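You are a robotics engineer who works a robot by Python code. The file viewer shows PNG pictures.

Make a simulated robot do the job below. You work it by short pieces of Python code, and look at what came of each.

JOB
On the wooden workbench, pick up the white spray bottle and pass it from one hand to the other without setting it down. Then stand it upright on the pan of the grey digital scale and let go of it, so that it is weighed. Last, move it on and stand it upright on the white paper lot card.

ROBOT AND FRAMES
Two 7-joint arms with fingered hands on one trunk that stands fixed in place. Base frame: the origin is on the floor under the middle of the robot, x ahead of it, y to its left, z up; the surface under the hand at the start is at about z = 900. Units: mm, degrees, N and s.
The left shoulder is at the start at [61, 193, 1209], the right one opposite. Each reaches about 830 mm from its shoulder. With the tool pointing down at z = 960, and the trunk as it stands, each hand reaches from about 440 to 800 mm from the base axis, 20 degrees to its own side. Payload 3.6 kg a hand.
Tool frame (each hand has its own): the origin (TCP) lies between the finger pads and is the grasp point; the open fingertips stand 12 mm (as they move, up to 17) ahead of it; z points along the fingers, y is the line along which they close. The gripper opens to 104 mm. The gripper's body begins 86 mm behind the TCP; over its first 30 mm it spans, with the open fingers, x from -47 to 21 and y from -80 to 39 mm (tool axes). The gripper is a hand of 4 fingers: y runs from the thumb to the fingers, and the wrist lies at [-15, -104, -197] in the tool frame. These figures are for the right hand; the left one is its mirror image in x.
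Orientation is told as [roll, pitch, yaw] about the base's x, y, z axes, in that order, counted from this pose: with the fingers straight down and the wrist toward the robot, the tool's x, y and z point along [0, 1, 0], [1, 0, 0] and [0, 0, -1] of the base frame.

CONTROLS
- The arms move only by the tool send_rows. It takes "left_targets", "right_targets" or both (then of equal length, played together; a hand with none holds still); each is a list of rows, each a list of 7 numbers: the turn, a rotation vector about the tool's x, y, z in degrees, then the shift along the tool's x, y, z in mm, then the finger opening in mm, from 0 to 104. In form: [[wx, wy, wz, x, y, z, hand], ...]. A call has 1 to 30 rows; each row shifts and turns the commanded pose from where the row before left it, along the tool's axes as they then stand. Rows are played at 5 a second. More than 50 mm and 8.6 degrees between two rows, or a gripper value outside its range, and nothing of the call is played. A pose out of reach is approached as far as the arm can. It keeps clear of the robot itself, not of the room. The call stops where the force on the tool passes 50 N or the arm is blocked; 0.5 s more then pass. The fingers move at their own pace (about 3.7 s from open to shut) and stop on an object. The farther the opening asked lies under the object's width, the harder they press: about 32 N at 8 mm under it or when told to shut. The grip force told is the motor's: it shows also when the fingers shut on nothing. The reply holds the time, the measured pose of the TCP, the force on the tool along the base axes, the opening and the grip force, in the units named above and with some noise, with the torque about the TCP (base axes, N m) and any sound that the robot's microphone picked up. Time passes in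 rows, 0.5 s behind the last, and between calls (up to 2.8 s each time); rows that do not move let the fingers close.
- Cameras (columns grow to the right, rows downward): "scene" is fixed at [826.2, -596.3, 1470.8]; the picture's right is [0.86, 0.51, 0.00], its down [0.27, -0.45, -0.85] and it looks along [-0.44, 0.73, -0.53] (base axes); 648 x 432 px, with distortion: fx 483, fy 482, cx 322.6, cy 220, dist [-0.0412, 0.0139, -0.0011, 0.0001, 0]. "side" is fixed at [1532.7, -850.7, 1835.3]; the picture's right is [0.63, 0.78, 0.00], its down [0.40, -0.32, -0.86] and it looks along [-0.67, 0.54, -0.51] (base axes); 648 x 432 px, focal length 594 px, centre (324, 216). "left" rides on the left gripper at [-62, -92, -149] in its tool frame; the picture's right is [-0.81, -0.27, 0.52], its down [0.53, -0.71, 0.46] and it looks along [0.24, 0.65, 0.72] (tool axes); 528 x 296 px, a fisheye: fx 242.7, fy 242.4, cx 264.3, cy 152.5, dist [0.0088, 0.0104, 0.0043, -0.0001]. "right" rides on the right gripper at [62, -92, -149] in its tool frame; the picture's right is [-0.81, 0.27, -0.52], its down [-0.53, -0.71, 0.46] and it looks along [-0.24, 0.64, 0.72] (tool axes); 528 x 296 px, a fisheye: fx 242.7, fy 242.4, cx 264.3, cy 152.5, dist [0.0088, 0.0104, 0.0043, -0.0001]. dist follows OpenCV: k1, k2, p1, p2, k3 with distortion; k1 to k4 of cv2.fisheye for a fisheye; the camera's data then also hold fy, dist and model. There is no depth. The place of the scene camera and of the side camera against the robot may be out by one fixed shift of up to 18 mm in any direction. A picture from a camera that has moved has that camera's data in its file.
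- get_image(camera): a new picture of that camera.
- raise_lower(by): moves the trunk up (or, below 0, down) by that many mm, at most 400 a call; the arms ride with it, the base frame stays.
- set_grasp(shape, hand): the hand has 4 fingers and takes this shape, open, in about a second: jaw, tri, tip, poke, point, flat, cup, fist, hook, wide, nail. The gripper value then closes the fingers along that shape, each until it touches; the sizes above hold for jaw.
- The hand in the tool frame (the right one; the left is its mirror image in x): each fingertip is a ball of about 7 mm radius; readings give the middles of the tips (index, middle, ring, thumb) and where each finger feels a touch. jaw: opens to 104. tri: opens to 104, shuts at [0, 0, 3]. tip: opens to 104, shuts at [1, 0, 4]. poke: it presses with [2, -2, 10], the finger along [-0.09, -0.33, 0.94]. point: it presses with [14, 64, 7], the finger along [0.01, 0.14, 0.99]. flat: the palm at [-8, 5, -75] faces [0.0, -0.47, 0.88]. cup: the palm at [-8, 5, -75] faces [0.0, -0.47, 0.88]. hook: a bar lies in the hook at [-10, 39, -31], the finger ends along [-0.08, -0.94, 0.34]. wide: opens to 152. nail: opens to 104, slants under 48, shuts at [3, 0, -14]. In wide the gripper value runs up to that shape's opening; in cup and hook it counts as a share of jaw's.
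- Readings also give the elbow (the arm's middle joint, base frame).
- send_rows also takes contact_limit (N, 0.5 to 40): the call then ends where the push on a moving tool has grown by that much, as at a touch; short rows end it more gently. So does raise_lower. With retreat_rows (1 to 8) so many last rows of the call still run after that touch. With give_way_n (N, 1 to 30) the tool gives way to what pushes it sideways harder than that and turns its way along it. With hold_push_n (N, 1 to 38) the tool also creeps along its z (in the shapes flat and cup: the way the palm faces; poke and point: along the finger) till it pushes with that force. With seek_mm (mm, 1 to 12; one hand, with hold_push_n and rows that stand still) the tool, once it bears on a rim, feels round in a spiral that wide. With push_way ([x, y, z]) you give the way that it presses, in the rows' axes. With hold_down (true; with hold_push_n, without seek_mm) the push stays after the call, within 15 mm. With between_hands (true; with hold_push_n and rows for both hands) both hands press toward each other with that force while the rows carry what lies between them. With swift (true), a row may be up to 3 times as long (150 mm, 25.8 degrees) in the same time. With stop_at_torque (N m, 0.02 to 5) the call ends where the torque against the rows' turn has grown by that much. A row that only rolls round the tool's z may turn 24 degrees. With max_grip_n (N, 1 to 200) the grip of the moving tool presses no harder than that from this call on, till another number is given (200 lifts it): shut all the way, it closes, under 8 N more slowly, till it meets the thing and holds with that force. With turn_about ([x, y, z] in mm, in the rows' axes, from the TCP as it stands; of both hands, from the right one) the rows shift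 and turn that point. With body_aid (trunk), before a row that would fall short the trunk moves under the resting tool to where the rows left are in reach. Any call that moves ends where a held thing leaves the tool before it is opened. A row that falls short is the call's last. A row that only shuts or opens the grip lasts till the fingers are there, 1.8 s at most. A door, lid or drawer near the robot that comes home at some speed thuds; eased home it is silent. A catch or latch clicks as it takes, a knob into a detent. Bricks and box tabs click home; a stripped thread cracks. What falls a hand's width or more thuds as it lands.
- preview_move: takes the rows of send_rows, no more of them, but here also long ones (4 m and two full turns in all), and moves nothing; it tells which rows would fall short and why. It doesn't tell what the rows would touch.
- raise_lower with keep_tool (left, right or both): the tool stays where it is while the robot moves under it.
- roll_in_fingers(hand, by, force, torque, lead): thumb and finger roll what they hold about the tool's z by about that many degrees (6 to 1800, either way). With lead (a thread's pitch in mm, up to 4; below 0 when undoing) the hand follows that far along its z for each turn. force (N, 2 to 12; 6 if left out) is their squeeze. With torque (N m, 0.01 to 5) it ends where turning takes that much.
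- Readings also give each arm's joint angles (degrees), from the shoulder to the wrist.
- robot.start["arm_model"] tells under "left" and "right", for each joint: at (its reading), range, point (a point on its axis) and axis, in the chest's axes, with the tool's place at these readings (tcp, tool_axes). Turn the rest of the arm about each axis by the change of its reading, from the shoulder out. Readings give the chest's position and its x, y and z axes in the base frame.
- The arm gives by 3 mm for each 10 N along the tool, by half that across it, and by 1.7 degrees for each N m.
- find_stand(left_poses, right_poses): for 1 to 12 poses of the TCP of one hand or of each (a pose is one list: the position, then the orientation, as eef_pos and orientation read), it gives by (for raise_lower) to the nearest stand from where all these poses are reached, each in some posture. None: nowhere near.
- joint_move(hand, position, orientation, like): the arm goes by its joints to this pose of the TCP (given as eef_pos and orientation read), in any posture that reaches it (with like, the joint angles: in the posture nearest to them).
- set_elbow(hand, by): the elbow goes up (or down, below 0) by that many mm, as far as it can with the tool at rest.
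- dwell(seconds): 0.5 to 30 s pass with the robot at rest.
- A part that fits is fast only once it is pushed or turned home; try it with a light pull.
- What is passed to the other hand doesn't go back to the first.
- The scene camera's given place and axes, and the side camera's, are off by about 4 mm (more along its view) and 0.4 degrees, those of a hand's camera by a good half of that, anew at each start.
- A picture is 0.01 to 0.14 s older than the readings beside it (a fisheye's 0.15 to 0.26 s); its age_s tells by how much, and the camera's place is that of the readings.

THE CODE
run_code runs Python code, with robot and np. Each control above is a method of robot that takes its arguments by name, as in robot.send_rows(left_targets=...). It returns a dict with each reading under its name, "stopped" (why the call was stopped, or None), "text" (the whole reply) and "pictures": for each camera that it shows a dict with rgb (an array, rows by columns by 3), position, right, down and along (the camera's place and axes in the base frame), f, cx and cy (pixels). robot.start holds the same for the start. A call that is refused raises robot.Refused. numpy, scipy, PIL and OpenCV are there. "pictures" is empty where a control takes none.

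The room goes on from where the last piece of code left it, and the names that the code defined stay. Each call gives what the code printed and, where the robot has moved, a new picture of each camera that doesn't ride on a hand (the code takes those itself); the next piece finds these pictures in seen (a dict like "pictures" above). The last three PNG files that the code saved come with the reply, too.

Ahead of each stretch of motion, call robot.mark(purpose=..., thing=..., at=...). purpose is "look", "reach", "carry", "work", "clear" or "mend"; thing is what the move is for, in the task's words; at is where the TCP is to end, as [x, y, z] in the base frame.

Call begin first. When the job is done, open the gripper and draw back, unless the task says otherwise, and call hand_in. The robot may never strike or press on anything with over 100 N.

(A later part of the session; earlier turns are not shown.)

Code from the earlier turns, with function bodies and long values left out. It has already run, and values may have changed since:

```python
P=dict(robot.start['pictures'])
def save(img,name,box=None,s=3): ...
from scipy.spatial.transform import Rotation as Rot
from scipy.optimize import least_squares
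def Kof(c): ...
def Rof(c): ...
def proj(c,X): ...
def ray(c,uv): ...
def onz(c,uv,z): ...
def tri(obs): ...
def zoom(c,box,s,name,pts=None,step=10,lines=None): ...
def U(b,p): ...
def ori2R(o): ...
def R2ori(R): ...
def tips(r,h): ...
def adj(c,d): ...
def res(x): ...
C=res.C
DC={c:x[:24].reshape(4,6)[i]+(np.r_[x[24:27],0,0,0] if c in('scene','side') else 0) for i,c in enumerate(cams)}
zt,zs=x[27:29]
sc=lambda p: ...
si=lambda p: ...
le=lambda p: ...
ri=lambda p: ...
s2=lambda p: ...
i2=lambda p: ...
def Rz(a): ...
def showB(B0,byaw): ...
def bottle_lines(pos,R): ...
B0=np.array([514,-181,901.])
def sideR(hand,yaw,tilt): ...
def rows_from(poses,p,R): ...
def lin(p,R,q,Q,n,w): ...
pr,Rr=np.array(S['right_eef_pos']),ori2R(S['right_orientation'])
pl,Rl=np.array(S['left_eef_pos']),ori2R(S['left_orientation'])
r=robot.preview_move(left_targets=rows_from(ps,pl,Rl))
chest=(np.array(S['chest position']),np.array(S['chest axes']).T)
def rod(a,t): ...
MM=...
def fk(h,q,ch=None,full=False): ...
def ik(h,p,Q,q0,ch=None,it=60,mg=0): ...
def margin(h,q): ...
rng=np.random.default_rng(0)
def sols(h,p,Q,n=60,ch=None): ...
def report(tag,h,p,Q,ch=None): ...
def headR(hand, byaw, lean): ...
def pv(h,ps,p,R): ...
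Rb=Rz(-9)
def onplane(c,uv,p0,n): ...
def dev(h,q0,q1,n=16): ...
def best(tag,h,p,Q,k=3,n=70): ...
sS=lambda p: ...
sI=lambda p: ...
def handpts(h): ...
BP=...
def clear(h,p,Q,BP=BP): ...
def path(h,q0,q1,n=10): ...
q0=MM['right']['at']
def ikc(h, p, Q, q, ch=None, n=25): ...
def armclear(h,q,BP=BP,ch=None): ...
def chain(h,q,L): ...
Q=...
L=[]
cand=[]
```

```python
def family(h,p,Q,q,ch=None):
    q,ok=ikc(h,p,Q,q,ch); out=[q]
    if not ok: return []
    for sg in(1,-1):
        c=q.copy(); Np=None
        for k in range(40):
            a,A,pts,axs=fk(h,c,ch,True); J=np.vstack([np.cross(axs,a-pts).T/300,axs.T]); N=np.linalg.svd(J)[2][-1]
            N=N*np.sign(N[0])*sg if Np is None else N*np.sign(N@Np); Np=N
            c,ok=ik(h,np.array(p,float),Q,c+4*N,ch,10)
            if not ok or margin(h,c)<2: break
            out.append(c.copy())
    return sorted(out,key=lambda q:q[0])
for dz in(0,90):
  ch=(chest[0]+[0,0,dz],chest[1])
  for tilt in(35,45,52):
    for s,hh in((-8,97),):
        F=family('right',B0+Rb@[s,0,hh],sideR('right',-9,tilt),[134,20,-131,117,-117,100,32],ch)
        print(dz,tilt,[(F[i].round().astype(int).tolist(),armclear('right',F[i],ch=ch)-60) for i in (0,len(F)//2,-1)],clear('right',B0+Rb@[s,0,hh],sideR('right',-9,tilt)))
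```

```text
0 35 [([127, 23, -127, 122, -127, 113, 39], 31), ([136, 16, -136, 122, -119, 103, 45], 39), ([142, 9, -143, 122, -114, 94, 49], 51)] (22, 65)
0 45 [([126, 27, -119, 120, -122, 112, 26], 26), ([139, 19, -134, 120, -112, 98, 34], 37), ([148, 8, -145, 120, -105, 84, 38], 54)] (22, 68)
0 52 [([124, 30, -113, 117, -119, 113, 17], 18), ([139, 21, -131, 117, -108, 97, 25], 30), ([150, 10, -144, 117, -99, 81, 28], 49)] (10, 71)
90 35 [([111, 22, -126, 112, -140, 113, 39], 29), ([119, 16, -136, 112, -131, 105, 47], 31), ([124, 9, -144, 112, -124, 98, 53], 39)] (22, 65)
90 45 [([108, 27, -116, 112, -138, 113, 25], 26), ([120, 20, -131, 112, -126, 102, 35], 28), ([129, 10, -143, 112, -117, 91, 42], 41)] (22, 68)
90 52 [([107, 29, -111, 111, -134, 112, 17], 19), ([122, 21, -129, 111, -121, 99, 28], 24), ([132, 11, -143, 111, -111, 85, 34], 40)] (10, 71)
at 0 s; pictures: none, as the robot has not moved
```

```python
p1=np.array([411,-172,1068.]); Q1=sideR('right',-11,52)
q1,ok=ikc('right',p1,Q1,[153,22,-125,135,-91,102,34])
cl=min(clear('right',*fk('right',q0+(q1-q0)*s))[0] for s in np.linspace(0,1,30))
print(q1,ok,dev('right',q0,q1),cl)
assert ok and cl>45
robot.mark(purpose='reach',thing='white spray bottle',at=[506,-180,996])
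r=robot.joint_move(hand='right',position=p1.tolist(),orientation=R2ori(Q1).tolist(),like=q1.tolist()); print(r['text'])
```

```text
[ 153.91   19.91 -126.08  135.55  -89.7   100.27   36.28] True (109, 34, 457) 54
Traceback (most recent call last):
  File "code21", line 7, in <module>
    r=robot.joint_move(hand='right',position=p1.tolist(),orientation=R2ori(Q1).tolist(),like=q1.tolist()); print(r['text'])
Refused: it found no way there; nothing moved
at 0 s; pictures: scene, side
```

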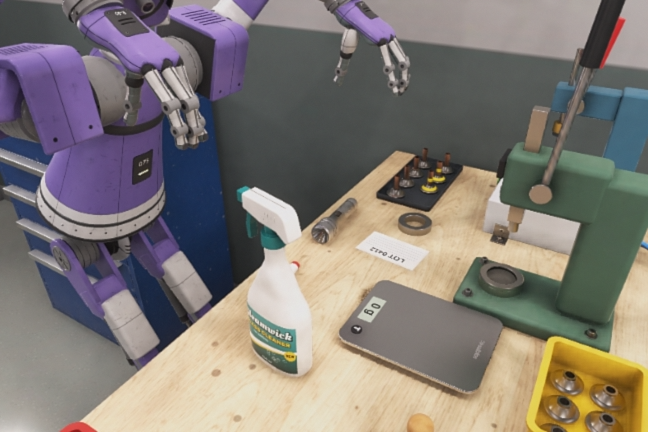

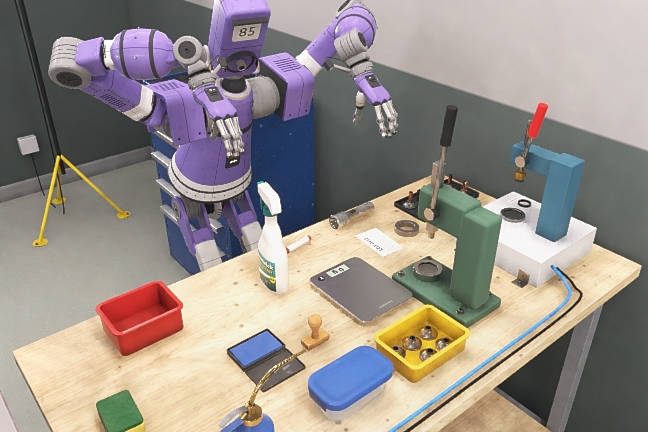

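```python
for p,yw,ti in (([411,-172,1068],-11,52),([440,-170,1050],-9,40),([506,-180,996],-9,40),([420,-170,1100],-15,65),([430,-170,1020],-9,20)):
    Q=sideR('right',yw,ti); print(p,yw,ti,robot.find_stand(right_poses=[list(map(float,p))+list(R2ori(Q))])['text'], '|', pv('right',lin(pr,Rr,p,Q,2,104),pr,Rr))
# rows that follow the joint-space line
ps=[(*fk('right',q0+(q1-q0)*s),104) for s in np.arange(1,25)/24]
gR=B0+Rb@[-8,0,95]; QR=sideR('right',-9,40)
print(pv('right',ps+lin(p1,Q1,gR,QR,5,104),pr,Rr))
```

```text
[411, -172, 1068] -11 52 by: 0.0 | right hand would fall short: row 1, 2 (row 1: joint 4 at its end (1 is at the shoulder); short by 36.0 mm and 20.0 degrees; another posture of the arm reaches the last pose; with body_aid the robot looks for a place from which the rows are in reach)
[440, -170, 1050] -9 40 by: 0.0 | right hand would fall short: row 1, 2 (row 1: joint 4 at its end (1 is at the shoulder); short by 51.0 mm and 26.0 degrees; another posture of the arm reaches the last pose; with body_aid the robot looks for a place from which the rows are in reach)
[506, -180, 996] -9 40 by: 0.0 | right hand would fall short: row 1, 2 (row 1: joint 4 at its end (1 is at the shoulder); short by 61.0 mm and 23.0 degrees; another posture of the arm reaches the last pose; with body_aid the robot looks for a place from which the rows are in reach)
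[420, -170, 1100] -15 65 by: 0.0 | right hand would fall short: row 2 (row 2: joint 2, 6 at its end (1 is at the shoulder); short by 19.0 mm and 14.0 degrees; another posture of the arm reaches the last pose; with body_aid the robot looks for a place from which the rows are in reach)
[430, -170, 1020] -9 20 by: 0.0 | right hand would fall short: row 1, 2 (row 1: joint 4 at its end (1 is at the shoulder); short by 75.0 mm and 37.0 degrees; another posture of the arm reaches the last pose; with body_aid the robot looks for a place from which the rows are in reach)
every row is in reach
at 0 s; pictures: scene, side
```

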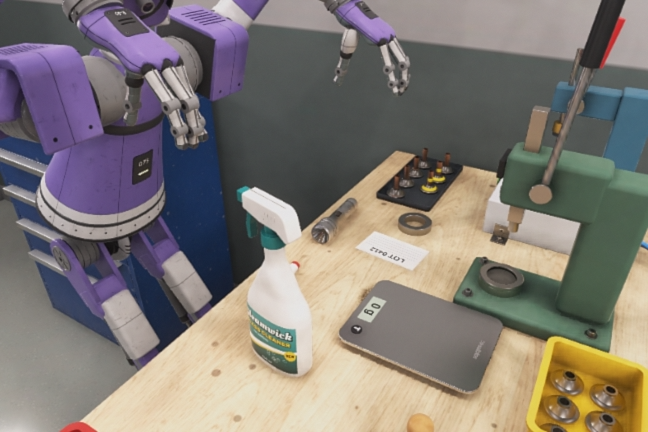

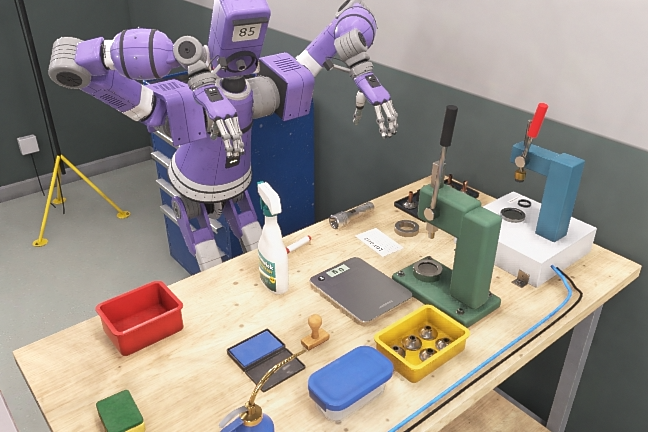

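```python
from scipy.spatial import cKDTree
from scipy.interpolate import CubicSpline
from scipy.spatial.transform import RotationSpline
def topt(h,qa,qb,tree,clr,N=14,wq=1.,mg=9,ch=None):
    rg=MM[h]['rg']; c,rad=handpts(h)
    def f(x):
        qs=np.vstack([qa,x.reshape(-1,7),qb]); F=[fk(h,q,ch) for q in qs]
        p=np.array([a[0] for a in F]); R=np.array([a[1] for a in F]).reshape(-1,9)
        r=[np.diff(p,axis=0).ravel()/15,np.diff(p,2,axis=0).ravel()/8,np.diff(R,axis=0).ravel()*8,np.diff(R,2,axis=0).ravel()*16,wq*np.diff(qs,axis=0).ravel()/10,wq*np.diff(qs,2,axis=0).ravel()/5]
        r.append(np.maximum(0,mg-np.minimum(qs-rg[:,0],rg[:,1]-qs)).ravel()/1.5)
        w=np.concatenate([c@a[1].T+a[0] for a in F]); d=tree.query(w)[0]-np.tile(rad,len(F)); r.append(np.maximum(0,clr-d)/4)
        return np.concatenate(r)
    s=least_squares(f,np.linspace(qa,qb,N+1)[1:-1].ravel(),max_nfev=25)
    return np.vstack([qa,s.x.reshape(-1,7),qb])
def smooth(keys,vmax=32,wmax=7,n=None):
    # keys: (p,R,opening); a spline through them, eased at both ends
    p=np.array([k[0] for k in keys],float); R=Rot.from_matrix([k[1] for k in keys]); w=np.array([k[2] for k in keys],float)
    d=np.hypot(np.linalg.norm(np.diff(p,axis=0),axis=1)/vmax,np.degrees((R[:-1].inv()*R[1:]).magnitude())/wmax)+1e-6
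    t=np.r_[0,np.cumsum(d)]; n=n or int(np.ceil(t[-1]))+2
    v=np.minimum(1,np.minimum(np.arange(1,n+1),np.arange(n,0,-1))/3.); s=np.cumsum(v)/v.sum()*t[-1]
    cp=CubicSpline(t,p,bc_type='natural'); cr=RotationSpline(t,R)
    return [(cp(u),cr(u).as_matrix(),float(np.interp(u,t,w))) for u in s]
def stepsz(rows): a=np.array(rows); return len(a),np.linalg.norm(a[:,:3],axis=1).max().round(1),np.linalg.norm(a[:,3:6],axis=1).max().round(1)
tree=cKDTree(BP)
preR=np.array([432,-168,1035.]); QpR=sideR('right',-9,42)
q1,ok=ikc('right',preR,QpR,[150,18,-130,135,-100,102,44]); print(q1,ok,clear('right',preR,QpR))
qs=topt('right',q0,q1,tree,45)
for q in qs: p,Q=fk('right',q); print(q.round(),p.round(),R2ori(Q).round(),clear('right',p,Q),armclear('right',q)-60)
keys=[(pr,Rr,104)]+[(*fk('right',q),104) for q in qs[1:-1]]+[(preR,QpR,104)]
psA=smooth(keys); print(stepsz(rows_from(psA,pr,Rr)))
H=np.array([575,-45,961.]); hy=33; gH=H+Rz(hy)@[-8,0,95]; QH=sideR('right',hy,40)
print(pv('right',psA+[(gR,QR,104),(gR+[0,0,45],QR,50),(gH,QH,50),(gH+Rz(hy)@[-85,0,0],QH,104)],pr,Rr))
```

```text
[ 147.52   13.06 -132.8   135.25 -101.89  100.54   49.4 ] True (50, 104)
[  28.  127.   36.  130.  -68.   69. -123.] [ 368. -201. 1242.] [ 0. -0. -0.] (69, 328) 275
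[  35.  118.   27.  133.  -71.   68. -117.] [ 367. -221. 1226.] [10.  0. -6.] (67, 310) 269
[  43.  109.   17.  134.  -74.   69. -112.] [ 367. -237. 1210.] [ 18.   2. -12.] (72, 290) 265
[  54.  101.    6.  135.  -79.   73. -105.] [ 372. -248. 1196.] [ 25.   4. -18.] (78, 269) 259
[ 66.  93.  -7. 135. -84.  79. -97.] [ 380. -253. 1182.] [ 30.   8. -24.] (83, 250) 248
[ 80.  86. -20. 135. -88.  86. -87.] [ 390. -250. 1170.] [ 31.  12. -31.] (84, 233) 232
[ 93.  81. -34. 135. -93.  93. -76.] [ 402. -243. 1159.] [ 30.  16. -39.] (81, 219) 211
[105.  75. -49. 135. -96.  98. -63.] [ 413. -232. 1147.] [ 28.  18. -48.] (76, 206) 187
[116.  70. -63. 135. -99. 103. -50.] [ 422. -219. 1135.] [ 26.  18. -57.] (59, 195) 164
[ 126.   63.  -78.  135. -100.  105.  -35.] [ 428. -206. 1122.] [ 24.  16. -67.] (50, 184) 144
[ 134.   56.  -91.  136. -101.  106.  -20.] [ 433. -193. 1107.] [ 25.  13. -75.] (44, 172) 129
[ 141.   48. -103.  136. -101.  106.   -3.] [ 435. -183. 1091.] [ 27.   9. -83.] (43, 159) 118
[ 145.   37. -114.  136. -102.  105.   14.] [ 437. -175. 1073.] [ 32.   5. -89.] (48, 143) 110
[ 147.   26. -124.  136. -102.  103.   31.] [ 436. -170. 1054.] [ 39.   2. -95.] (52, 124) 106
[ 148.   13. -133.  135. -102.  101.   49.] [ 432. -168. 1035.] [ 48.  -0. -99.] (50, 104) 105
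(23, np.float64(6.4), np.float64(13.9))
right hand would fall short: row 21, 22, 23, 24, 25, 26 (row 21: joint 2, 6 at its end (1 is at the shoulder); short by 10.0 mm and 5.0 degrees; another posture of the arm reaches the last pose; with body_aid the robot looks for a place from which the rows are in reach)
at 0 s; pictures: scene, side
```

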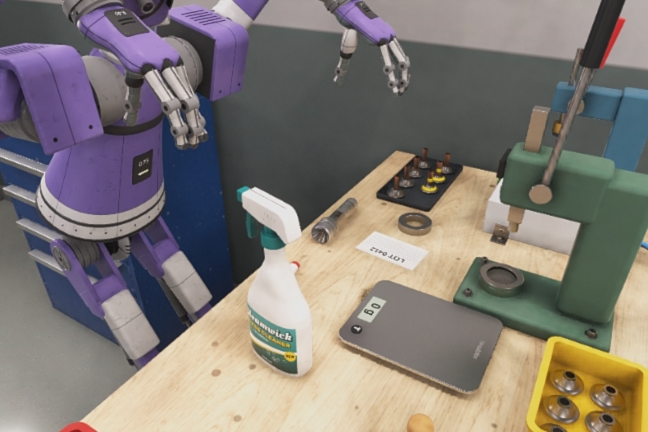

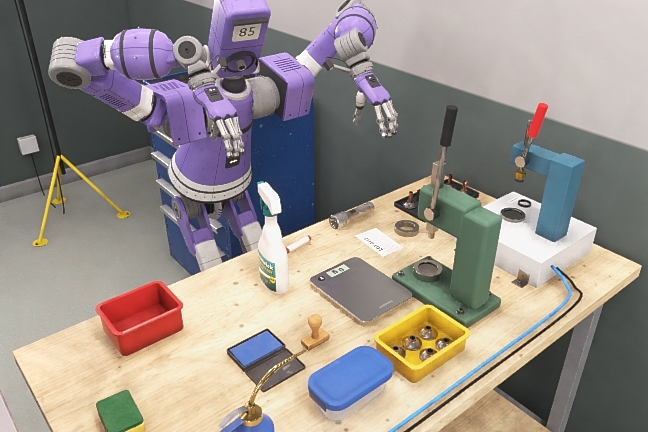

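```python
ql=np.linspace(q0,q1,15)
tail=[(gR,QR,104),(gR+[0,0,45],QR,50),(gH,QH,50),(gH+Rz(hy)@[-85,0,0],QH,104)]
def mk(qq): return smooth([(pr,Rr,104)]+[(*fk('right',q),104) for q in qq[1:-1]]+[(preR,QpR,104)],vmax=38,wmax=7.8)
for b in(.2,.4,.6,.8,1):
    qq=qs*(1-b)+ql*b; ps=mk(qq)
    print(b,stepsz(rows_from(ps,pr,Rr)),min(clear('right',p,Q)[0] for p,Q,_ in ps),pv('right',(ps+tail)[:30],pr,Rr))
```

```text
0.2 (22, np.float64(7.4), np.float64(19.5)) 40 right hand would fall short: row 20, 21, 22, 23, 24, 25 (row 20: joint 2, 6 at its end (1 is at the shoulder); short by 7.0 mm and 7.0 degrees; another posture of the arm reaches the last pose; with body_aid the robot looks for a place from which the rows are in reach)
0.4 (24, np.float64(7.3), np.float64(23.1)) 30 right hand would fall short: row 21, 22, 23, 24, 25, 26, 27 (row 21: joint 2, 6 at its end (1 is at the shoulder); short by 3.0 mm and 4.0 degrees; another posture of the arm reaches the last pose; with body_aid the robot looks for a place from which the rows are in reach)
0.6 (25, np.float64(7.6), np.float64(27.2)) 31 right hand would fall short: row 22, 23, 24, 25, 26, 27, 28 (row 22: joint 2, 6 at its end (1 is at the shoulder); short by 10.0 mm and 8.0 degrees; another posture of the arm reaches the last pose; with body_aid the robot looks for a place from which the rows are in reach)
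0.8 (28, np.float64(7.4), np.float64(28.7)) 37 every row is in reach
1 (30, np.float64(7.5), np.float64(31.1)) 30 every row is in reach
at 0 s; pictures: scene, side
```

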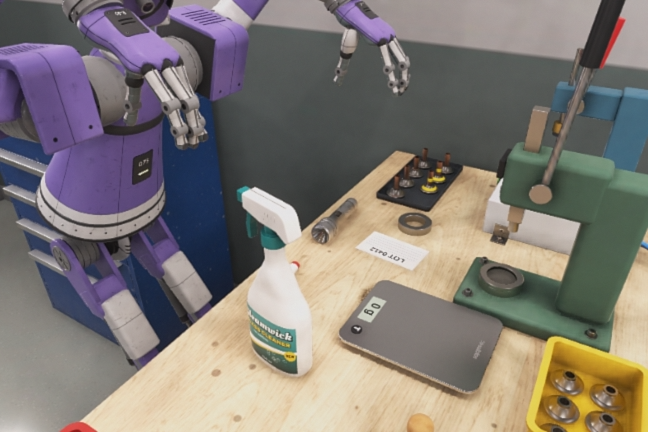

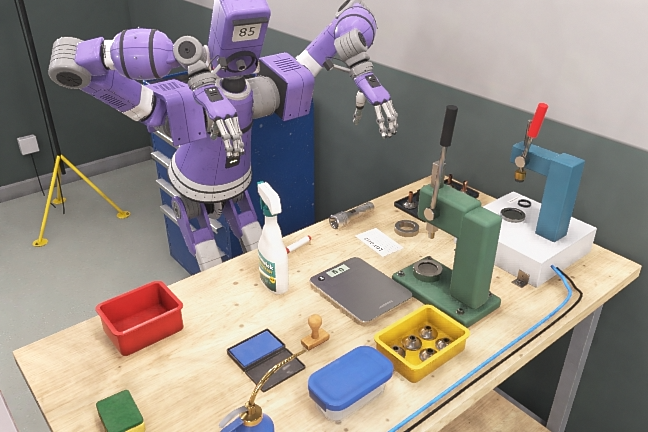

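```python
import time
t0=time.time()
def mk2(v):
    return smooth([(pr,Rr,104),(v[0:3],ori2R(v[3:6]),104),(v[6:9],ori2R(v[9:12]),104),(preR,QpR,104)],vmax=32,wmax=7.5)
for i in (4,9): p,Q=fk('right',ql[i]); print(p,R2ori(Q))
out=[]
for v in ([385,-260,1160,42,20,-35, 405,-170,1065,42,15,-75],
          [385,-280,1160,35,10,-30, 410,-190,1070,40,15,-72],
          [390,-280,1170,35,10,-25, 410,-200,1080,42,20,-62],
          [380,-290,1150,30,10,-25, 405,-210,1065,40,15,-62],
          [380,-260,1150,35,10,-30, 405,-190,1060,40,15,-70],
          [385,-270,1180,40,15,-30, 410,-190,1085,45,25,-62],
          [385,-265,1160,42,20,-35, 400,-140,1055,42,15,-78]):
    ps=mk2(np.array(v,float)); print(v,stepsz(rows_from(ps,pr,Rr)),min(clear('right',p,Q)[0] for p,Q,_ in ps),pv('right',(ps+tail)[:30],pr,Rr)[:150])
print(time.time()-t0)
```

```text
[ 385.65 -253.09 1148.48] [ 35.77  32.11 -43.61]
[ 380.21  -78.76 1031.44] [  6.92  47.88 -84.55]
[385, -260, 1160, 42, 20, -35, 405, -170, 1065, 42, 15, -75] (22, np.float64(7.5), np.float64(21.8)) 50 right hand would fall short: row 12, 13, 14, 15, 16, 17, 18, 19, 20, 21, 22, 23, 24, 25 (row 12: joint 4 at its end (1 is at the shoulder); short by 6
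[385, -280, 1160, 35, 10, -30, 410, -190, 1070, 40, 15, -72] (22, np.float64(7.0), np.float64(19.8)) 50 right hand would fall short: row 12, 13, 14, 15, 16, 17, 18, 19, 20, 21, 22, 23, 24, 25 (row 12: joint 4 at its end (1 is at the shoulder); short by 1
[390, -280, 1170, 35, 10, -25, 410, -200, 1080, 42, 20, -62] (22, np.float64(7.3), np.float64(20.4)) 50 right hand would fall short: row 13, 14, 15, 16, 17, 18, 19, 20, 21, 22, 23, 24, 25 (row 13: joint 4 at its end (1 is at the shoulder); short by 21.0 
[380, -290, 1150, 30, 10, -25, 405, -210, 1065, 40, 15, -62] (22, np.float64(7.0), np.float64(22.4)) 50 right hand would fall short: row 12, 13, 14, 15, 16, 17, 18, 19, 20, 21, 22, 23, 24, 25 (row 12: joint 4 at its end (1 is at the shoulder); short by 1
[380, -260, 1150, 35, 10, -30, 405, -190, 1060, 40, 15, -70] (21, np.float64(7.3), np.float64(19.2)) 50 right hand would fall short: row 10, 11, 12, 13, 14, 15, 16, 17, 18, 19, 20, 21, 22, 23, 24 (row 10: joint 4 at its end (1 is at the shoulder); short 
[385, -270, 1180, 40, 15, -30, 410, -190, 1085, 45, 25, -62] (23, np.float64(7.4), np.float64(22.2)) 45 right hand would fall short: row 13, 14, 15, 16, 17, 18, 19, 20, 21, 22, 23, 24, 25, 26 (row 13: joint 4 at its end (1 is at the shoulder); short by 1
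[385, -265, 1160, 42, 20, -35, 400, -140, 1055, 42, 15, -78] (23, np.float64(7.3), np.float64(25.2)) 44 right hand would fall short: row 12, 13, 14, 15, 16, 17, 18, 19, 20, 21, 22, 23, 24, 25, 26 (row 12: joint 4 at its end (1 is at the shoulder); short 
4.539255380630493
at 0 s; pictures: scene, side
```

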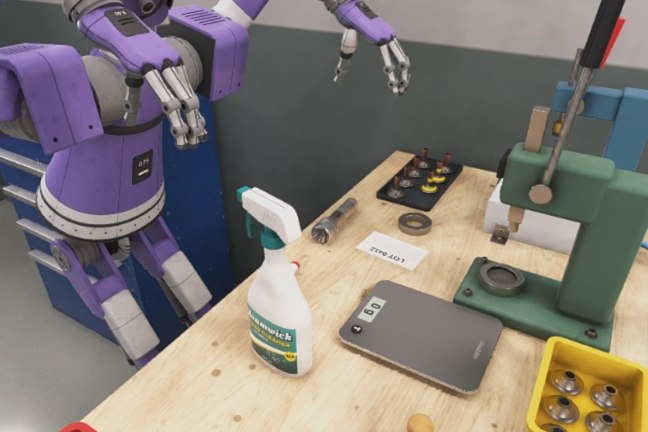

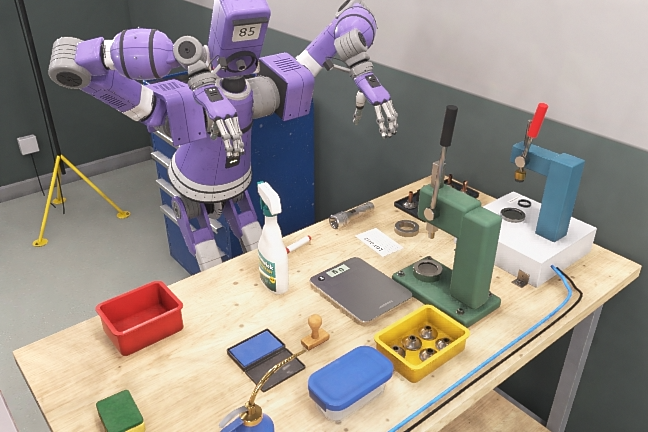

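```python
q1b,_=ikc('right',p1,Q1,[153,22,-125,135,-91,102,34]); qlb=np.linspace(q0,q1b,15)
def plen(ps): return round(np.linalg.norm(np.diff([a[0] for a in ps],axis=0),axis=1).sum())
res_=[]
for base,nm in((ql,'a'),(qlb,'b')):
  for k in(4,5,6,7,8):
    qq=np.vstack([base[:k],topt('right',base[k],q1,tree,48,N=14-k)])
    q2=qq.copy(); q2[1:-1]=(qq[:-2]+2*qq[1:-1]+qq[2:])/4
    ps=mk(q2); res_.append((nm,k,q2,ps))
    print(nm,k,stepsz(rows_from(ps,pr,Rr)),plen(ps),min(clear('right',p,Q)[0] for p,Q,_ in ps),pv('right',(ps+tail)[:30],pr,Rr)[:150])
```

```text
a 4 (23, np.float64(7.3), np.float64(20.9)) 292 47 every row is in reach
a 5 (24, np.float64(7.5), np.float64(22.6)) 291 46 every row is in reach
a 6 (25, np.float64(7.6), np.float64(26.2)) 297 45 every row is in reach
a 7 (27, np.float64(7.7), np.float64(29.1)) 323 43 every row is in reach
a 8 (28, np.float64(8.0), np.float64(30.5)) 379 41 every row is in reach
b 4 (23, np.float64(7.3), np.float64(20.5)) 290 47 right hand would fall short: row 21, 22, 23, 24, 25, 26 (row 21: joint 2, 6 at its end (1 is at the shoulder); short by 8.0 mm and 5.0 degrees; anothe
b 5 (24, np.float64(7.3), np.float64(21.3)) 290 47 every row is in reach
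b 6 (25, np.float64(7.4), np.float64(24.4)) 298 44 every row is in reach
b 7 (26, np.float64(7.6), np.float64(28.3)) 317 44 every row is in reach
b 8 (28, np.float64(7.5), np.float64(28.9)) 354 45 every row is in reach
at 0 s; pictures: scene, side
```

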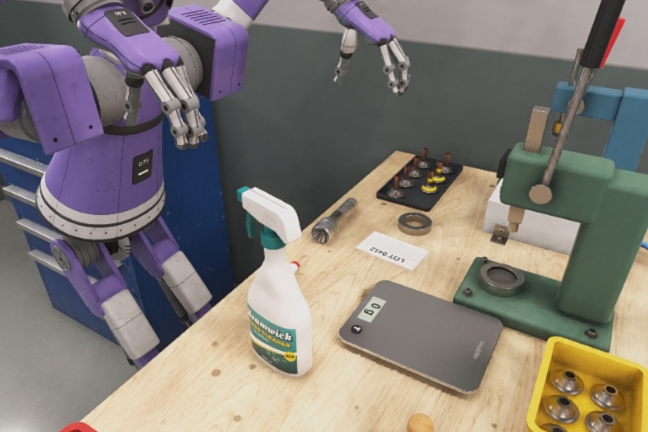

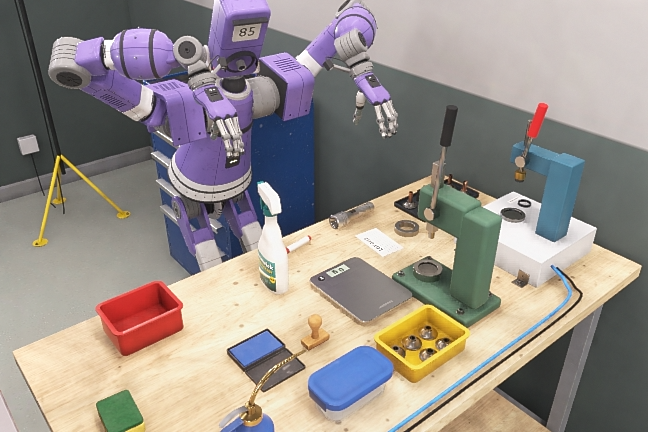

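```python
psR=[x for x in res_ if x[0]=='a' and x[1]==6][0][3]
lean=20; offL=np.array([-6,0,252.5])
gLH=H+Rz(hy)@offL; QLH=headR('left',hy,lean); preL=gLH-QLH[:,2]*65
SC=np.array([686,-38,zs]); CD=np.array([546,160,zt])
tailL=[(gLH,QLH,60),(SC+Rz(hy)@offL,QLH,20),(SC+Rz(hy)@offL+[0,0,45],QLH,20),(CD+Rz(-5)@offL,headR('left',-5,lean),20)]
qL0=MM['left']['at']
qL1,ok=ikc('left',preL,QLH,[130,20,-70,90,80,-80,5]); print(qL1,ok)
chain('left',qL1,[('',a[0],a[1]) for a in tailL])
treeH=cKDTree((BP-B0)@Rb@Rz(hy).T+H)
base=np.linspace(qL0,qL1,15)
def mkL(qq,w=70): return smooth([(pl,Rl,104)]+[(*fk('left',q),104+(w-104)*(i+1)/13) for i,q in enumerate(qq[1:-1])]+[(preL,QLH,w)],vmax=42,wmax=7.8)
resL=[]
for k in(0,3,5,6,7,8,13):
    qq=np.vstack([base[:k],topt('left',base[k],qL1,treeH,35,N=14-k)]) if k<13 else base
    q2=qq.copy(); q2[1:-1]=(qq[:-2]+2*qq[1:-1]+qq[2:])/4
    ps=mkL(q2); resL.append((k,q2,ps))
    print(k,stepsz(rows_from(ps,pl,Rl)),plen(ps),np.max([a[0] for a in ps],0).round(),pv('left',(ps+tailL)[:30],pl,Rl)[:170])
```

```text
[137.48  12.81 -74.06  77.25  84.09 -80.97   4.54] True
    [ 570.  -48. 1214.] [131.  17. -77.  83.  80. -76.   6.] True mg 39 elb [ 353.  256. 1303.] wr [ 468.   10. 1404.] axis-bottle 291
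    [ 681.  -41. 1172.] [127.   5. -80.  50.  83. -66. -17.] True mg 28 elb [ 366.  194. 1280.] wr [ 579.   17. 1362.] axis-bottle 274
    [ 681.  -41. 1217.] [132.   2. -80.  41.  88. -69. -22.] True mg 25 elb [ 357.  174. 1307.] wr [ 579.   17. 1407.] axis-bottle 308
    [ 540.  161. 1154.] [119.  52. -71.  91. 113. -76. -60.] True mg 39 elb [ 275.  420. 1234.] wr [ 496.  269. 1344.] axis-bottle 466
0 (18, np.float64(7.4), np.float64(29.7)) 344 [ 551.  215. 1275.] left hand would fall short: row 15, 16, 17, 18, 19, 20, 21, 22 (row 15: joint 2 at its end (1 is at the shoulder); short by 11.0 mm and 2.0 degrees; another posture of th
3 (23, np.float64(6.9), np.float64(33.4)) 578 [ 551.  348. 1275.] left hand would fall short: row 20, 21, 22, 23, 24, 25, 26, 27 (row 20: joint 2 at its end (1 is at the shoulder); short by 19.0 mm and 3.0 degrees; another posture of th
5 (25, np.float64(5.9), np.float64(33.5)) 667 [ 551.  385. 1275.] left hand would fall short: row 22, 23, 24, 25, 26, 27, 28, 29 (row 22: joint 2 at its end (1 is at the shoulder); short by 29.0 mm and 5.0 degrees; another posture of th
6 (25, np.float64(6.0), np.float64(34.6)) 690 [ 551.  391. 1275.] left hand would fall short: row 22, 23, 24, 25, 26, 27, 28, 29 (row 22: joint 2 at its end (1 is at the shoulder); short by 31.0 mm and 6.0 degrees; another posture of th
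7 (26, np.float64(5.8), np.float64(34.0)) 705 [ 555.  391. 1275.] left hand would fall short: row 22, 23, 24, 25, 26, 27, 28, 29, 30 (row 22: joint 2 at its end (1 is at the shoulder); short by 9.0 mm and 2.0 degrees; another posture of
8 (26, np.float64(6.0), np.float64(34.5)) 713 [ 557.  391. 1275.] left hand would fall short: row 22, 23, 24, 25, 26, 27, 28, 29, 30 (row 22: joint 2 at its end (1 is at the shoulder); short by 10.0 mm and 2.0 degrees; another posture o
13 (27, np.float64(6.6), np.float64(34.0)) 722 [ 582.  391. 1275.] left hand would fall short: row 22, 23, 24, 25, 26, 27, 28, 29, 30 (row 22: joint 2 at its end (1 is at the shoulder); short by 7.0 mm and 2.0 degrees; another posture of
at 0 s; pictures: scene, side
```

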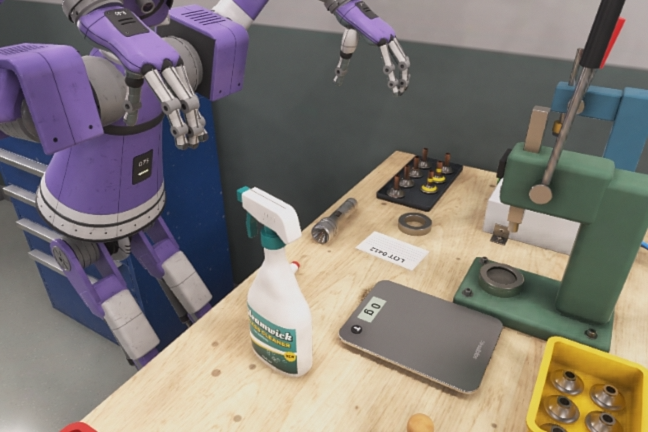

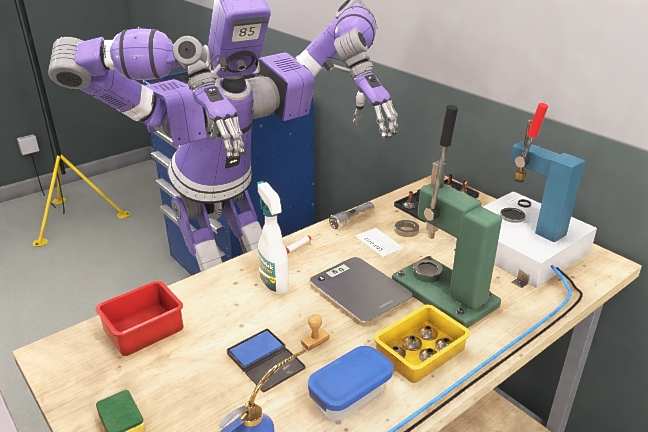

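```python
WL=np.array([15,-104,-197.])
def mkL2(v,w=70):
    Qa,Qb=ori2R(v[3:6]),ori2R(v[9:12])
    return smooth([(pl,Rl,104),(v[0:3]-Qa@WL,Qa,96),(v[6:9]-Qb@WL,Qb,86),(preL,QLH,w)],vmax=40,wmax=7.5)
t0=time.time(); good=[]
for i in range(70):
    v=rng.uniform([240,280,1280,-35,-5,-40, 310,200,1260,-30,-10,-55],[340,370,1390,-5,25,-10, 400,320,1390,0,20,-30])
    ps=mkL2(v)
    if len(ps)>28: continue
    t=pv('left',(ps+tailL)[:30],pl,Rl)
    if t.startswith('every'): good.append((plen(ps),v,ps))
for g_ in sorted(good,key=lambda a:a[0]): print(g_[0],len(g_[2]),g_[1].round())
print(time.time()-t0)
```

```text
34.700100898742676
at 0 s; pictures: scene, side
```

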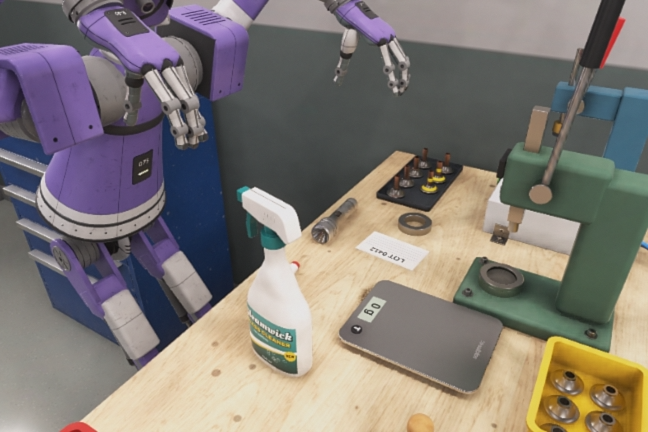

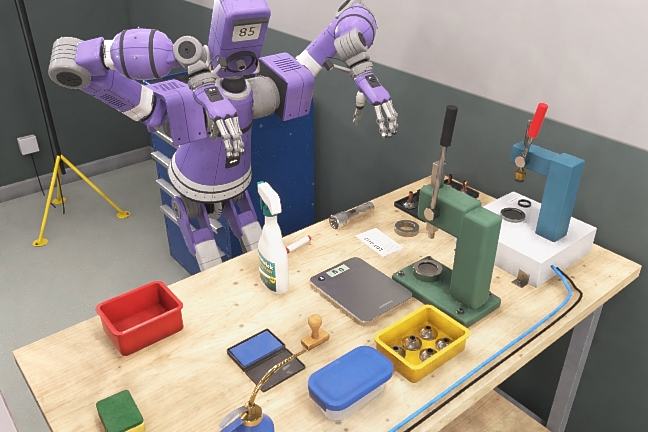

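```python
def sim(h,ps,q,k=0.,sub=2):
    q=np.array(q,float); p,R=fk(h,q); out=[]; rg=MM[h]['rg']; mid=rg.mean(1); half=(rg[:,1]-rg[:,0])/2
    for a,A,_ in ps:
        for b,B,_ in lin(p,R,a,A,sub,0):
            if k:
                aa,AA,pts,axs=fk(h,q,None,True); J=np.vstack([np.cross(axs,aa-pts).T/300,axs.T]); N=np.linalg.svd(J)[2][-1]
                q=q-k*N*(N@((q-mid)/half))
            q,ok=ik(h,b,B,q,it=8)
        p,R=a,A; out.append(q.copy())
    return np.array(out),ok
for k in(0,1,3):
    print(k,[sim('right',x[3],q0,k)[0][-1][:2].round().tolist() for x in res_],[sim('right',mk(qs*(1-b)+ql*b),q0,k)[0][-1][:2].round().tolist() for b in(0,.4,.6,.8,1)])
    print('  L',[sim('left',x[2],qL0,k)[0][-1][:2].round().tolist() for x in resL])
print(sim('right',psR,q0)[0][::2].round()); print(sim('left',resL[3][2],qL0)[0][::2].round())
```

```text
0 [[136.0, 22.0], [136.0, 22.0], [136.0, 22.0], [136.0, 22.0], [136.0, 22.0], [-46.0, 147.0], [136.0, 22.0], [136.0, 22.0], [136.0, 22.0], [136.0, 22.0]] [[-46.0, 147.0], [-46.0, 147.0], [-46.0, 147.0], [136.0, 22.0], [136.0, 22.0]]
  L [[-19.0, 147.0], [-34.0, 147.0], [-24.0, 147.0], [-30.0, 147.0], [-27.0, 147.0], [-29.0, 147.0], [-34.0, 147.0]]
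1 [[136.0, 22.0], [136.0, 22.0], [136.0, 22.0], [136.0, 22.0], [136.0, 22.0], [136.0, 22.0], [136.0, 22.0], [136.0, 22.0], [136.0, 22.0], [136.0, 22.0]] [[-46.0, 147.0], [-46.0, 147.0], [136.0, 22.0], [136.0, 22.0], [136.0, 22.0]]
  L [[-22.0, 147.0], [-23.0, 147.0], [-29.0, 147.0], [-18.0, 147.0], [-19.0, 147.0], [-26.0, 147.0], [-17.0, 147.0]]
3 [[-46.0, 147.0], [-46.0, 147.0], [-46.0, 147.0], [-46.0, 147.0], [-46.0, 147.0], [-46.0, 147.0], [-46.0, 147.0], [-46.0, 147.0], [-46.0, 147.0], [-46.0, 147.0]] [[-46.0, 147.0], [-46.0, 147.0], [-46.0, 147.0], [-46.0, 147.0], [-46.0, 147.0]]
  L [[-26.0, 147.0], [-25.0, 147.0], [-20.0, 147.0], [-20.0, 147.0], [-16.0, 147.0], [-20.0, 147.0], [-16.0, 147.0]]
[[  29.  126.   35.  130.  -68.   69. -122.]
 [  33.  121.   29.  130.  -70.   71. -114.]
 [  38.  113.   23.  130.  -73.   75. -104.]
 [  44.  104.   15.  131.  -75.   79.  -94.]
 [  51.   93.    7.  131.  -79.   85.  -82.]
 [  48.   82.    8.  131.  -83.   91.  -70.]
 [  58.   78.   -8.  132.  -83.   88.  -58.]
 [  72.   64.  -23.  133.  -92.  101.  -39.]
 [  85.   55.  -38.  135. -101.  115.  -22.]
 [ 109.   52.  -70.  135. -103.  115.   -4.]
 [ 125.   42.  -95.  135. -105.  115.   16.]
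 [ 134.   28. -114.  135. -107.  115.   36.]
 [ 136.   22. -122.  135. -108.  115.   45.]]
[[ 10. 132.  38. 119. 103. -61.  57.]
 [ 16. 123.  34. 117. 100. -64.  55.]
 [ 24. 111.  30. 113.  97. -68.  51.]
 [ 30.  95.  27. 108.  93. -72.  44.]
 [ 25.  93.  22. 103. 103. -59.  34.]
 [ 14. 105.  24. 104. 115. -46.  25.]
 [  6. 114.  31. 105. 121. -41.  18.]
 [  0. 123.  37. 104. 125. -39.  13.]
 [ -4. 133.  44. 101. 127. -39.   9.]
 [ -7. 143.  49.  97. 129. -41.   5.]
 [-34. 147.  90.  90. 100. -65.  13.]
 [-30. 147.  85.  88.  97. -64.  16.]
 [-30. 147.  85.  88.  94. -66.  18.]]
at 0 s; pictures: none, as the robot has not moved
```

```python
def rotlen(ps): R=Rot.from_matrix([a[1] for a in ps]); return round(np.degrees((R[:-1].inv()*R[1:]).magnitude()).sum())
def flips(ps,k=0,sub=1):
    o,ok=sim('left',ps,qL0,k,sub); return ok and o[-1][1]<60 and o[:,3].max()<141 and abs(np.diff(o,axis=0)).max()<32,o
t0=time.time(); good=[]
lo=np.array([200,220,1230,-50,-30,-50, 220,100,1200,-50,-30,-70.]); hi=np.array([400,420,1420,10,30,30, 440,400,1420,10,30,10.])
n=0
while time.time()-t0<50:
    v=rng.uniform(lo,hi); ps=mkL2(v); n+=1
    if len(ps)>34: continue
    f,o=flips(ps)
    if f: good.append((plen(ps)+2*rotlen(ps),v))
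print(n,len(good))
for c,v in sorted(good,key=lambda a:a[0])[:12]: ps=mkL2(v); print(c,plen(ps),rotlen(ps),len(ps),v.round())
o,ok=sim('right',psR+lin(preR,QpR,gR,QR,5,104)+lin(gR,QR,gR+[0,0,45],QR,3,50)+lin(gR+[0,0,45],QR,gH,QH,6,50),q0)
print(o[24:].round(),[armclear('right',q)-60 for q in o[24:30]])
```

```text
1840 110
771 563 104 23 [ 247.  328. 1393.  -14.   -5.    8.  274.  385. 1340.  -13.  -15.  -34.]
795 611 92 22 [ 277.  383. 1255.  -10.  -10.  -18.  357.  254. 1263.  -15.  -26.  -20.]
799 473 163 27 [ 253.  320. 1352.  -19.  -23.  -16.  440.  290. 1233.  -45.  -20.  -57.]
799 551 124 25 [ 262.  404. 1293.  -19.  -26.  -34.  388.  147. 1322.  -28.  -17.  -24.]
817 591 113 23 [ 277.  366. 1291.  -16.  -23.  -13.  402.  297. 1253.  -21.  -10.   -6.]
817 623 97 24 [ 287.  390. 1309.  -14.   -5.   -0.  424.  124. 1380.  -22.    2.  -13.]
819 573 123 25 [ 309.  389. 1253.  -26.  -10.  -20.  421.  172. 1295.  -42.   -7.  -21.]
833 631 101 24 [ 226.  369. 1339.  -12.  -12.   -2.  294.  392. 1297.   -7.  -15.  -50.]
834 592 121 24 [ 286.  361. 1243.  -18.  -12.   -2.  436.  226. 1347.   -9.   -3.  -66.]
865 645 110 24 [ 220.  393. 1301.  -28.  -21.   -2.  413.  232. 1225.   -6.  -29.  -33.]
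867 593 137 26 [ 259.  384. 1280.  -36.  -25.  -45.  273.  285. 1323.  -13.  -23.  -66.]
873 655 109 24 [ 252.  382. 1280.  -10.  -30.  -23.  389.  278. 1203.  -10.   -8.  -49.]
[[ 136.   22. -122.  135. -108.  115.   45.]
 [ 135.   22. -124.  133. -111.  113.   43.]
 [ 135.   22. -125.  130. -114.  112.   41.]
 [ 134.   22. -127.  127. -116.  110.   39.]
 [ 133.   22. -128.  124. -118.  108.   38.]
 [ 132.   21. -129.  121. -120.  106.   36.]
 [ 134.   22. -128.  122. -119.  107.   35.]
 [ 136.   23. -127.  122. -118.  107.   34.]
 [ 138.   24. -126.  123. -116.  108.   32.]
 [ 139.   23. -126.  124. -120.  105.   28.]
 [ 140.   22. -126.  124. -124.  101.   24.]
 [ 140.   22. -127.  124. -128.   96.   20.]
 [ 141.   22. -127.  123. -132.   91.   15.]
 [ 141.   22. -127.  122. -135.   85.   11.]
 [ 142.   22. -127.  121. -139.   79.    7.]] [79, 70, 61, 51, 42, 32]
at 0 s; pictures: none, as the robot has not moved
```

```python
good.sort(key=lambda a:a[0])
tx=[pv('left',(mkL2(v)+tailL)[:30],pl,Rl) for c,v in good[:4]]; print(tx)
assert any(t.startswith('every') for t in tx)
robot.mark(purpose='reach',thing='white spray bottle',at=gR.round().tolist())
r=robot.send_rows(right_targets=rows_from(psR,pr,Rr)); print(r['text']); print(r['pictures'].keys())
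def cam(name):
    c=robot.get_image(camera=name)['pictures'][name]
    if name in('scene','side'): return adj(c,DC[name])
    M=Rof(c).T@Rof(P[name]); return adj(c,np.r_[M@DC[name][:3],M@DC[name][3:]])
c=cam('right'); zoom(c,(0,0,528,296),3,'a.png',lines=bottle_lines(B0,Rb));
```

```text
['every row is in reach', 'every row is in reach', 'every row is in reach', 'every row is in reach']
t: 5.1
left_eef_pos: [457.2, 193.3, 1210.6]
left_orientation: [0.0, -0.2, 0.1]
left_wrist_force: [-0.1, -0.3, -0.1]
left_wrist_torque: [0.01, 0.0, 0.0]
left_width: 103.5
left_grasp_force: 0.1
left_shape: jaw
left_fingertips: [[-6.3, 57.8, 3.2], [10.5, 59.0, 4.3], [27.8, 60.2, -0.3], [-0.1, -58.8, 2.6]]
left_joint angles: [9.0, 133.3, 38.8, 119.7, 103.1, -59.9, 58.1]
left_elbow: [140.6, 407.8, 1423.3]
right_eef_pos: [430.4, -163.2, 1045.6]
right_orientation: [37.4, 6.6, -96.1]
right_wrist_force: [0.1, 0.2, 0.3]
right_wrist_torque: [0.01, -0.01, 0.03]
right_width: 103.8
right_grasp_force: 0.0
right_shape: jaw
right_fingertips: [[6.5, 57.5, 3.6], [-11.0, 59.4, 4.9], [-27.8, 59.0, -0.1], [-0.1, -58.7, 2.2]]
right_joint angles: [-49.1, 146.6, 72.3, 136.0, -107.1, 115.2, 29.0]
right_elbow: [328.7, -339.1, 1280.5]
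right hand out of reach, approached as far as the arm can: row 23 (row 23: joint 2, 6 at its end (1 is at the shoulder); short by 5.0 mm and 5.0 degrees)
right joints allow a turn about the tool's z of: [190.0, 0.0]
trunk travel left (down, up): [-440.0, 96.0]
chest position: [40.5, 0.3, 1218.0]
chest axes: [[0.9112, 0.0, -0.4119], [0.0, 1.0, -0.0001], [0.4119, 0.0001, 0.9112]]
dict_keys([])
at 5 s; pictures: scene, side, a.png
```

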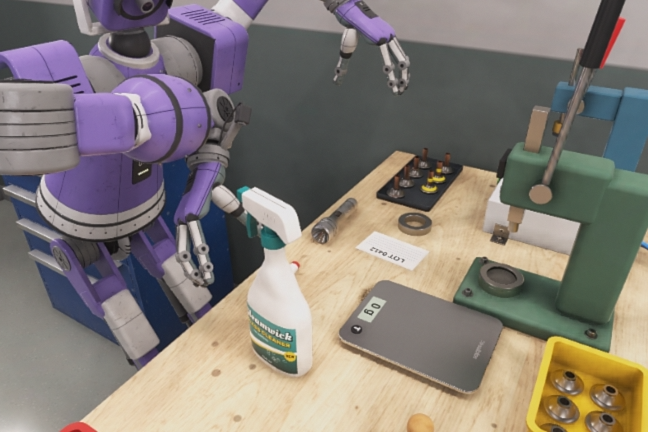

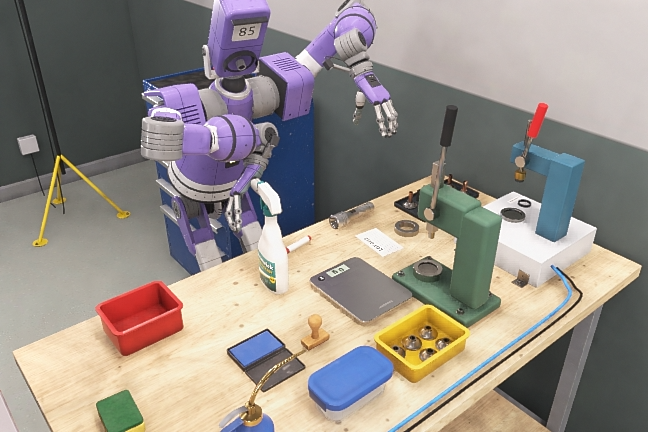

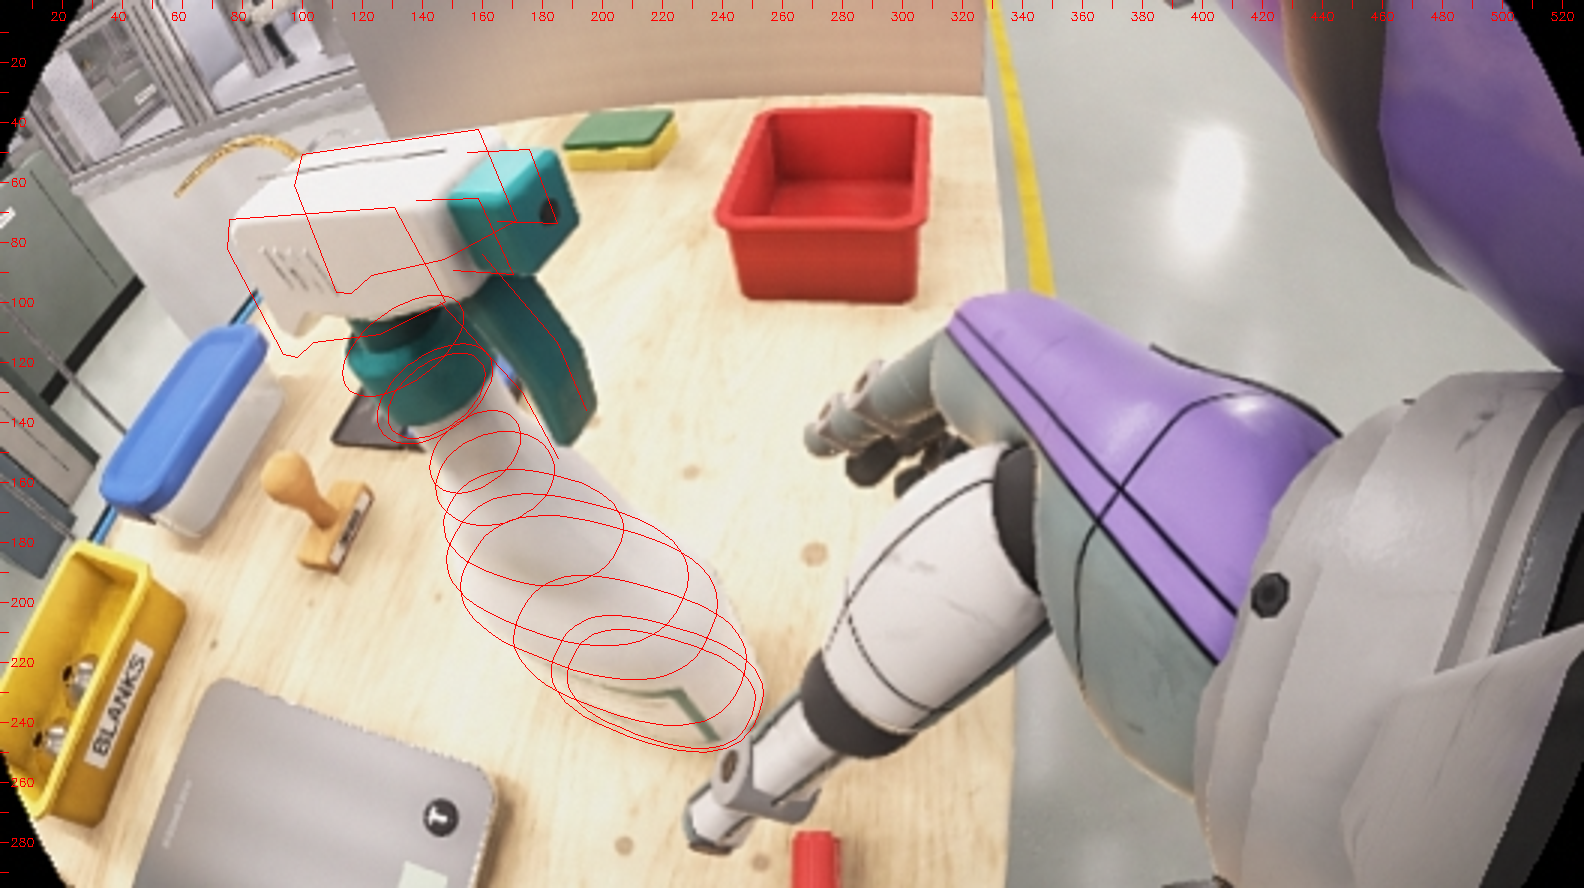

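```python
def state(r):
    global pr,Rr,pl,Rl,qr,qlft,chest
    pr,Rr=np.array(r['right_eef_pos']),ori2R(r['right_orientation']); pl,Rl=np.array(r['left_eef_pos']),ori2R(r['left_orientation'])
    qr=np.array(r['right_joint angles']); qlft=np.array(r['left_joint angles']); chest=(np.array(r['chest position']),np.array(r['chest axes']).T)
state(r); c_pre=c
p,Q,pts,_=fk('right',qr,full=True); print(p,R2ori(Q),pts)
for dz in(-60,0,60):
  ch=(chest[0]+[0,0,dz],chest[1])
  for yw in(-4,1,6,11):
    for ti in(35,42,50):
        g=B0+Rb@[-8,0,90]; Q=sideR('right',yw,ti)
        q,ok=ikc('right',g,Q,qr,ch,n=10)
        if ok: print(dz,yw,ti,q.round(),round(margin('right',q),1),clear('right',g,Q),armclear('right',q,ch=ch)-60)
```

```text
[ 428.24 -162.31 1045.58] [ 37.47   6.63 -96.05] [[  58.72 -124.3  1209.77]
 [  58.72 -192.3  1209.78]
 [ 133.64 -243.85 1232.1 ]
 [ 325.59 -340.81 1279.94]
 [ 338.8  -247.86 1256.96]
 [ 306.22  -62.17 1204.11]
 [ 329.75  -93.68 1165.67]]
-60 -4 50 [ -50.  147.   69.  122. -119.  113.   12.] 0.0 (16, 63) 31
-60 1 35 [ -49.  147.   60.  131. -135.  113.   24.] 0.0 (19, 58) 56
-60 1 42 [ -46.  147.   60.  129. -127.  109.   19.] 0.0 (19, 60) 50
-60 1 50 [ -43.  147.   61.  125. -118.  105.   12.] 0.0 (16, 63) 40
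-60 6 35 [ -45.  146.   55.  134. -138.  108.   23.] 1.5 (17, 58) 65
-60 6 42 [ -43.  145.   58.  131. -130.  105.   16.] 2.1 (18, 60) 58
-60 6 50 [ -42.  144.   61.  128. -122.  103.    8.] 2.7 (16, 63) 47
-60 11 35 [ -45.  142.   54.  136. -143.  104.   19.] 4.8 (16, 58) 75
-60 11 42 [ -42.  142.   56.  134. -135.  101.   13.] 5.1 (17, 60) 66
-60 11 50 [ -41.  142.   59.  130. -126.  100.    4.] 5.4 (16, 63) 54
0 -4 50 [ -62.  147.   70.  120. -129.  114.   13.] 0.0 (16, 63) 28
0 1 35 [ -62.  147.   61.  127. -146.  115.   25.] 0.0 (19, 58) 54
0 1 42 [ -58.  147.   61.  126. -137.  111.   20.] 0.0 (19, 60) 45
0 1 50 [ -55.  147.   62.  123. -128.  107.   14.] 0.0 (16, 63) 35
0 6 35 [ -56.  147.   53.  130. -147.  109.   26.] 0.0 (17, 58) 60
0 6 42 [ -53.  147.   55.  129. -139.  105.   20.] 0.4 (18, 60) 53
0 6 50 [ -51.  146.   57.  126. -130.  102.   13.] 0.8 (16, 63) 42
0 11 35 [ -53.  145.   49.  132. -151.  104.   24.] 1.9 (16, 58) 69
0 11 42 [ -52.  144.   53.  131. -144.  102.   17.] 3.3 (17, 60) 61
0 11 50 [ -50.  144.   55.  128. -134.   99.    9.] 3.3 (16, 63) 49
60 6 42 [ -65.  147.   55.  123. -148.  105.   21.] 0.0 (18, 60) 51
60 6 50 [ -61.  147.   57.  122. -139.  102.   14.] 0.0 (16, 63) 40
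60 11 35 [ -63.  147.   48.  126. -159.  104.   27.] 0.0 (16, 58) 66
60 11 42 [ -60.  147.   49.  126. -150.  100.   22.] 0.0 (17, 60) 57
60 11 50 [ -58.  146.   52.  124. -142.   97.   14.] 0.6 (16, 63) 46
at 5 s; pictures: none, as the robot has not moved
```

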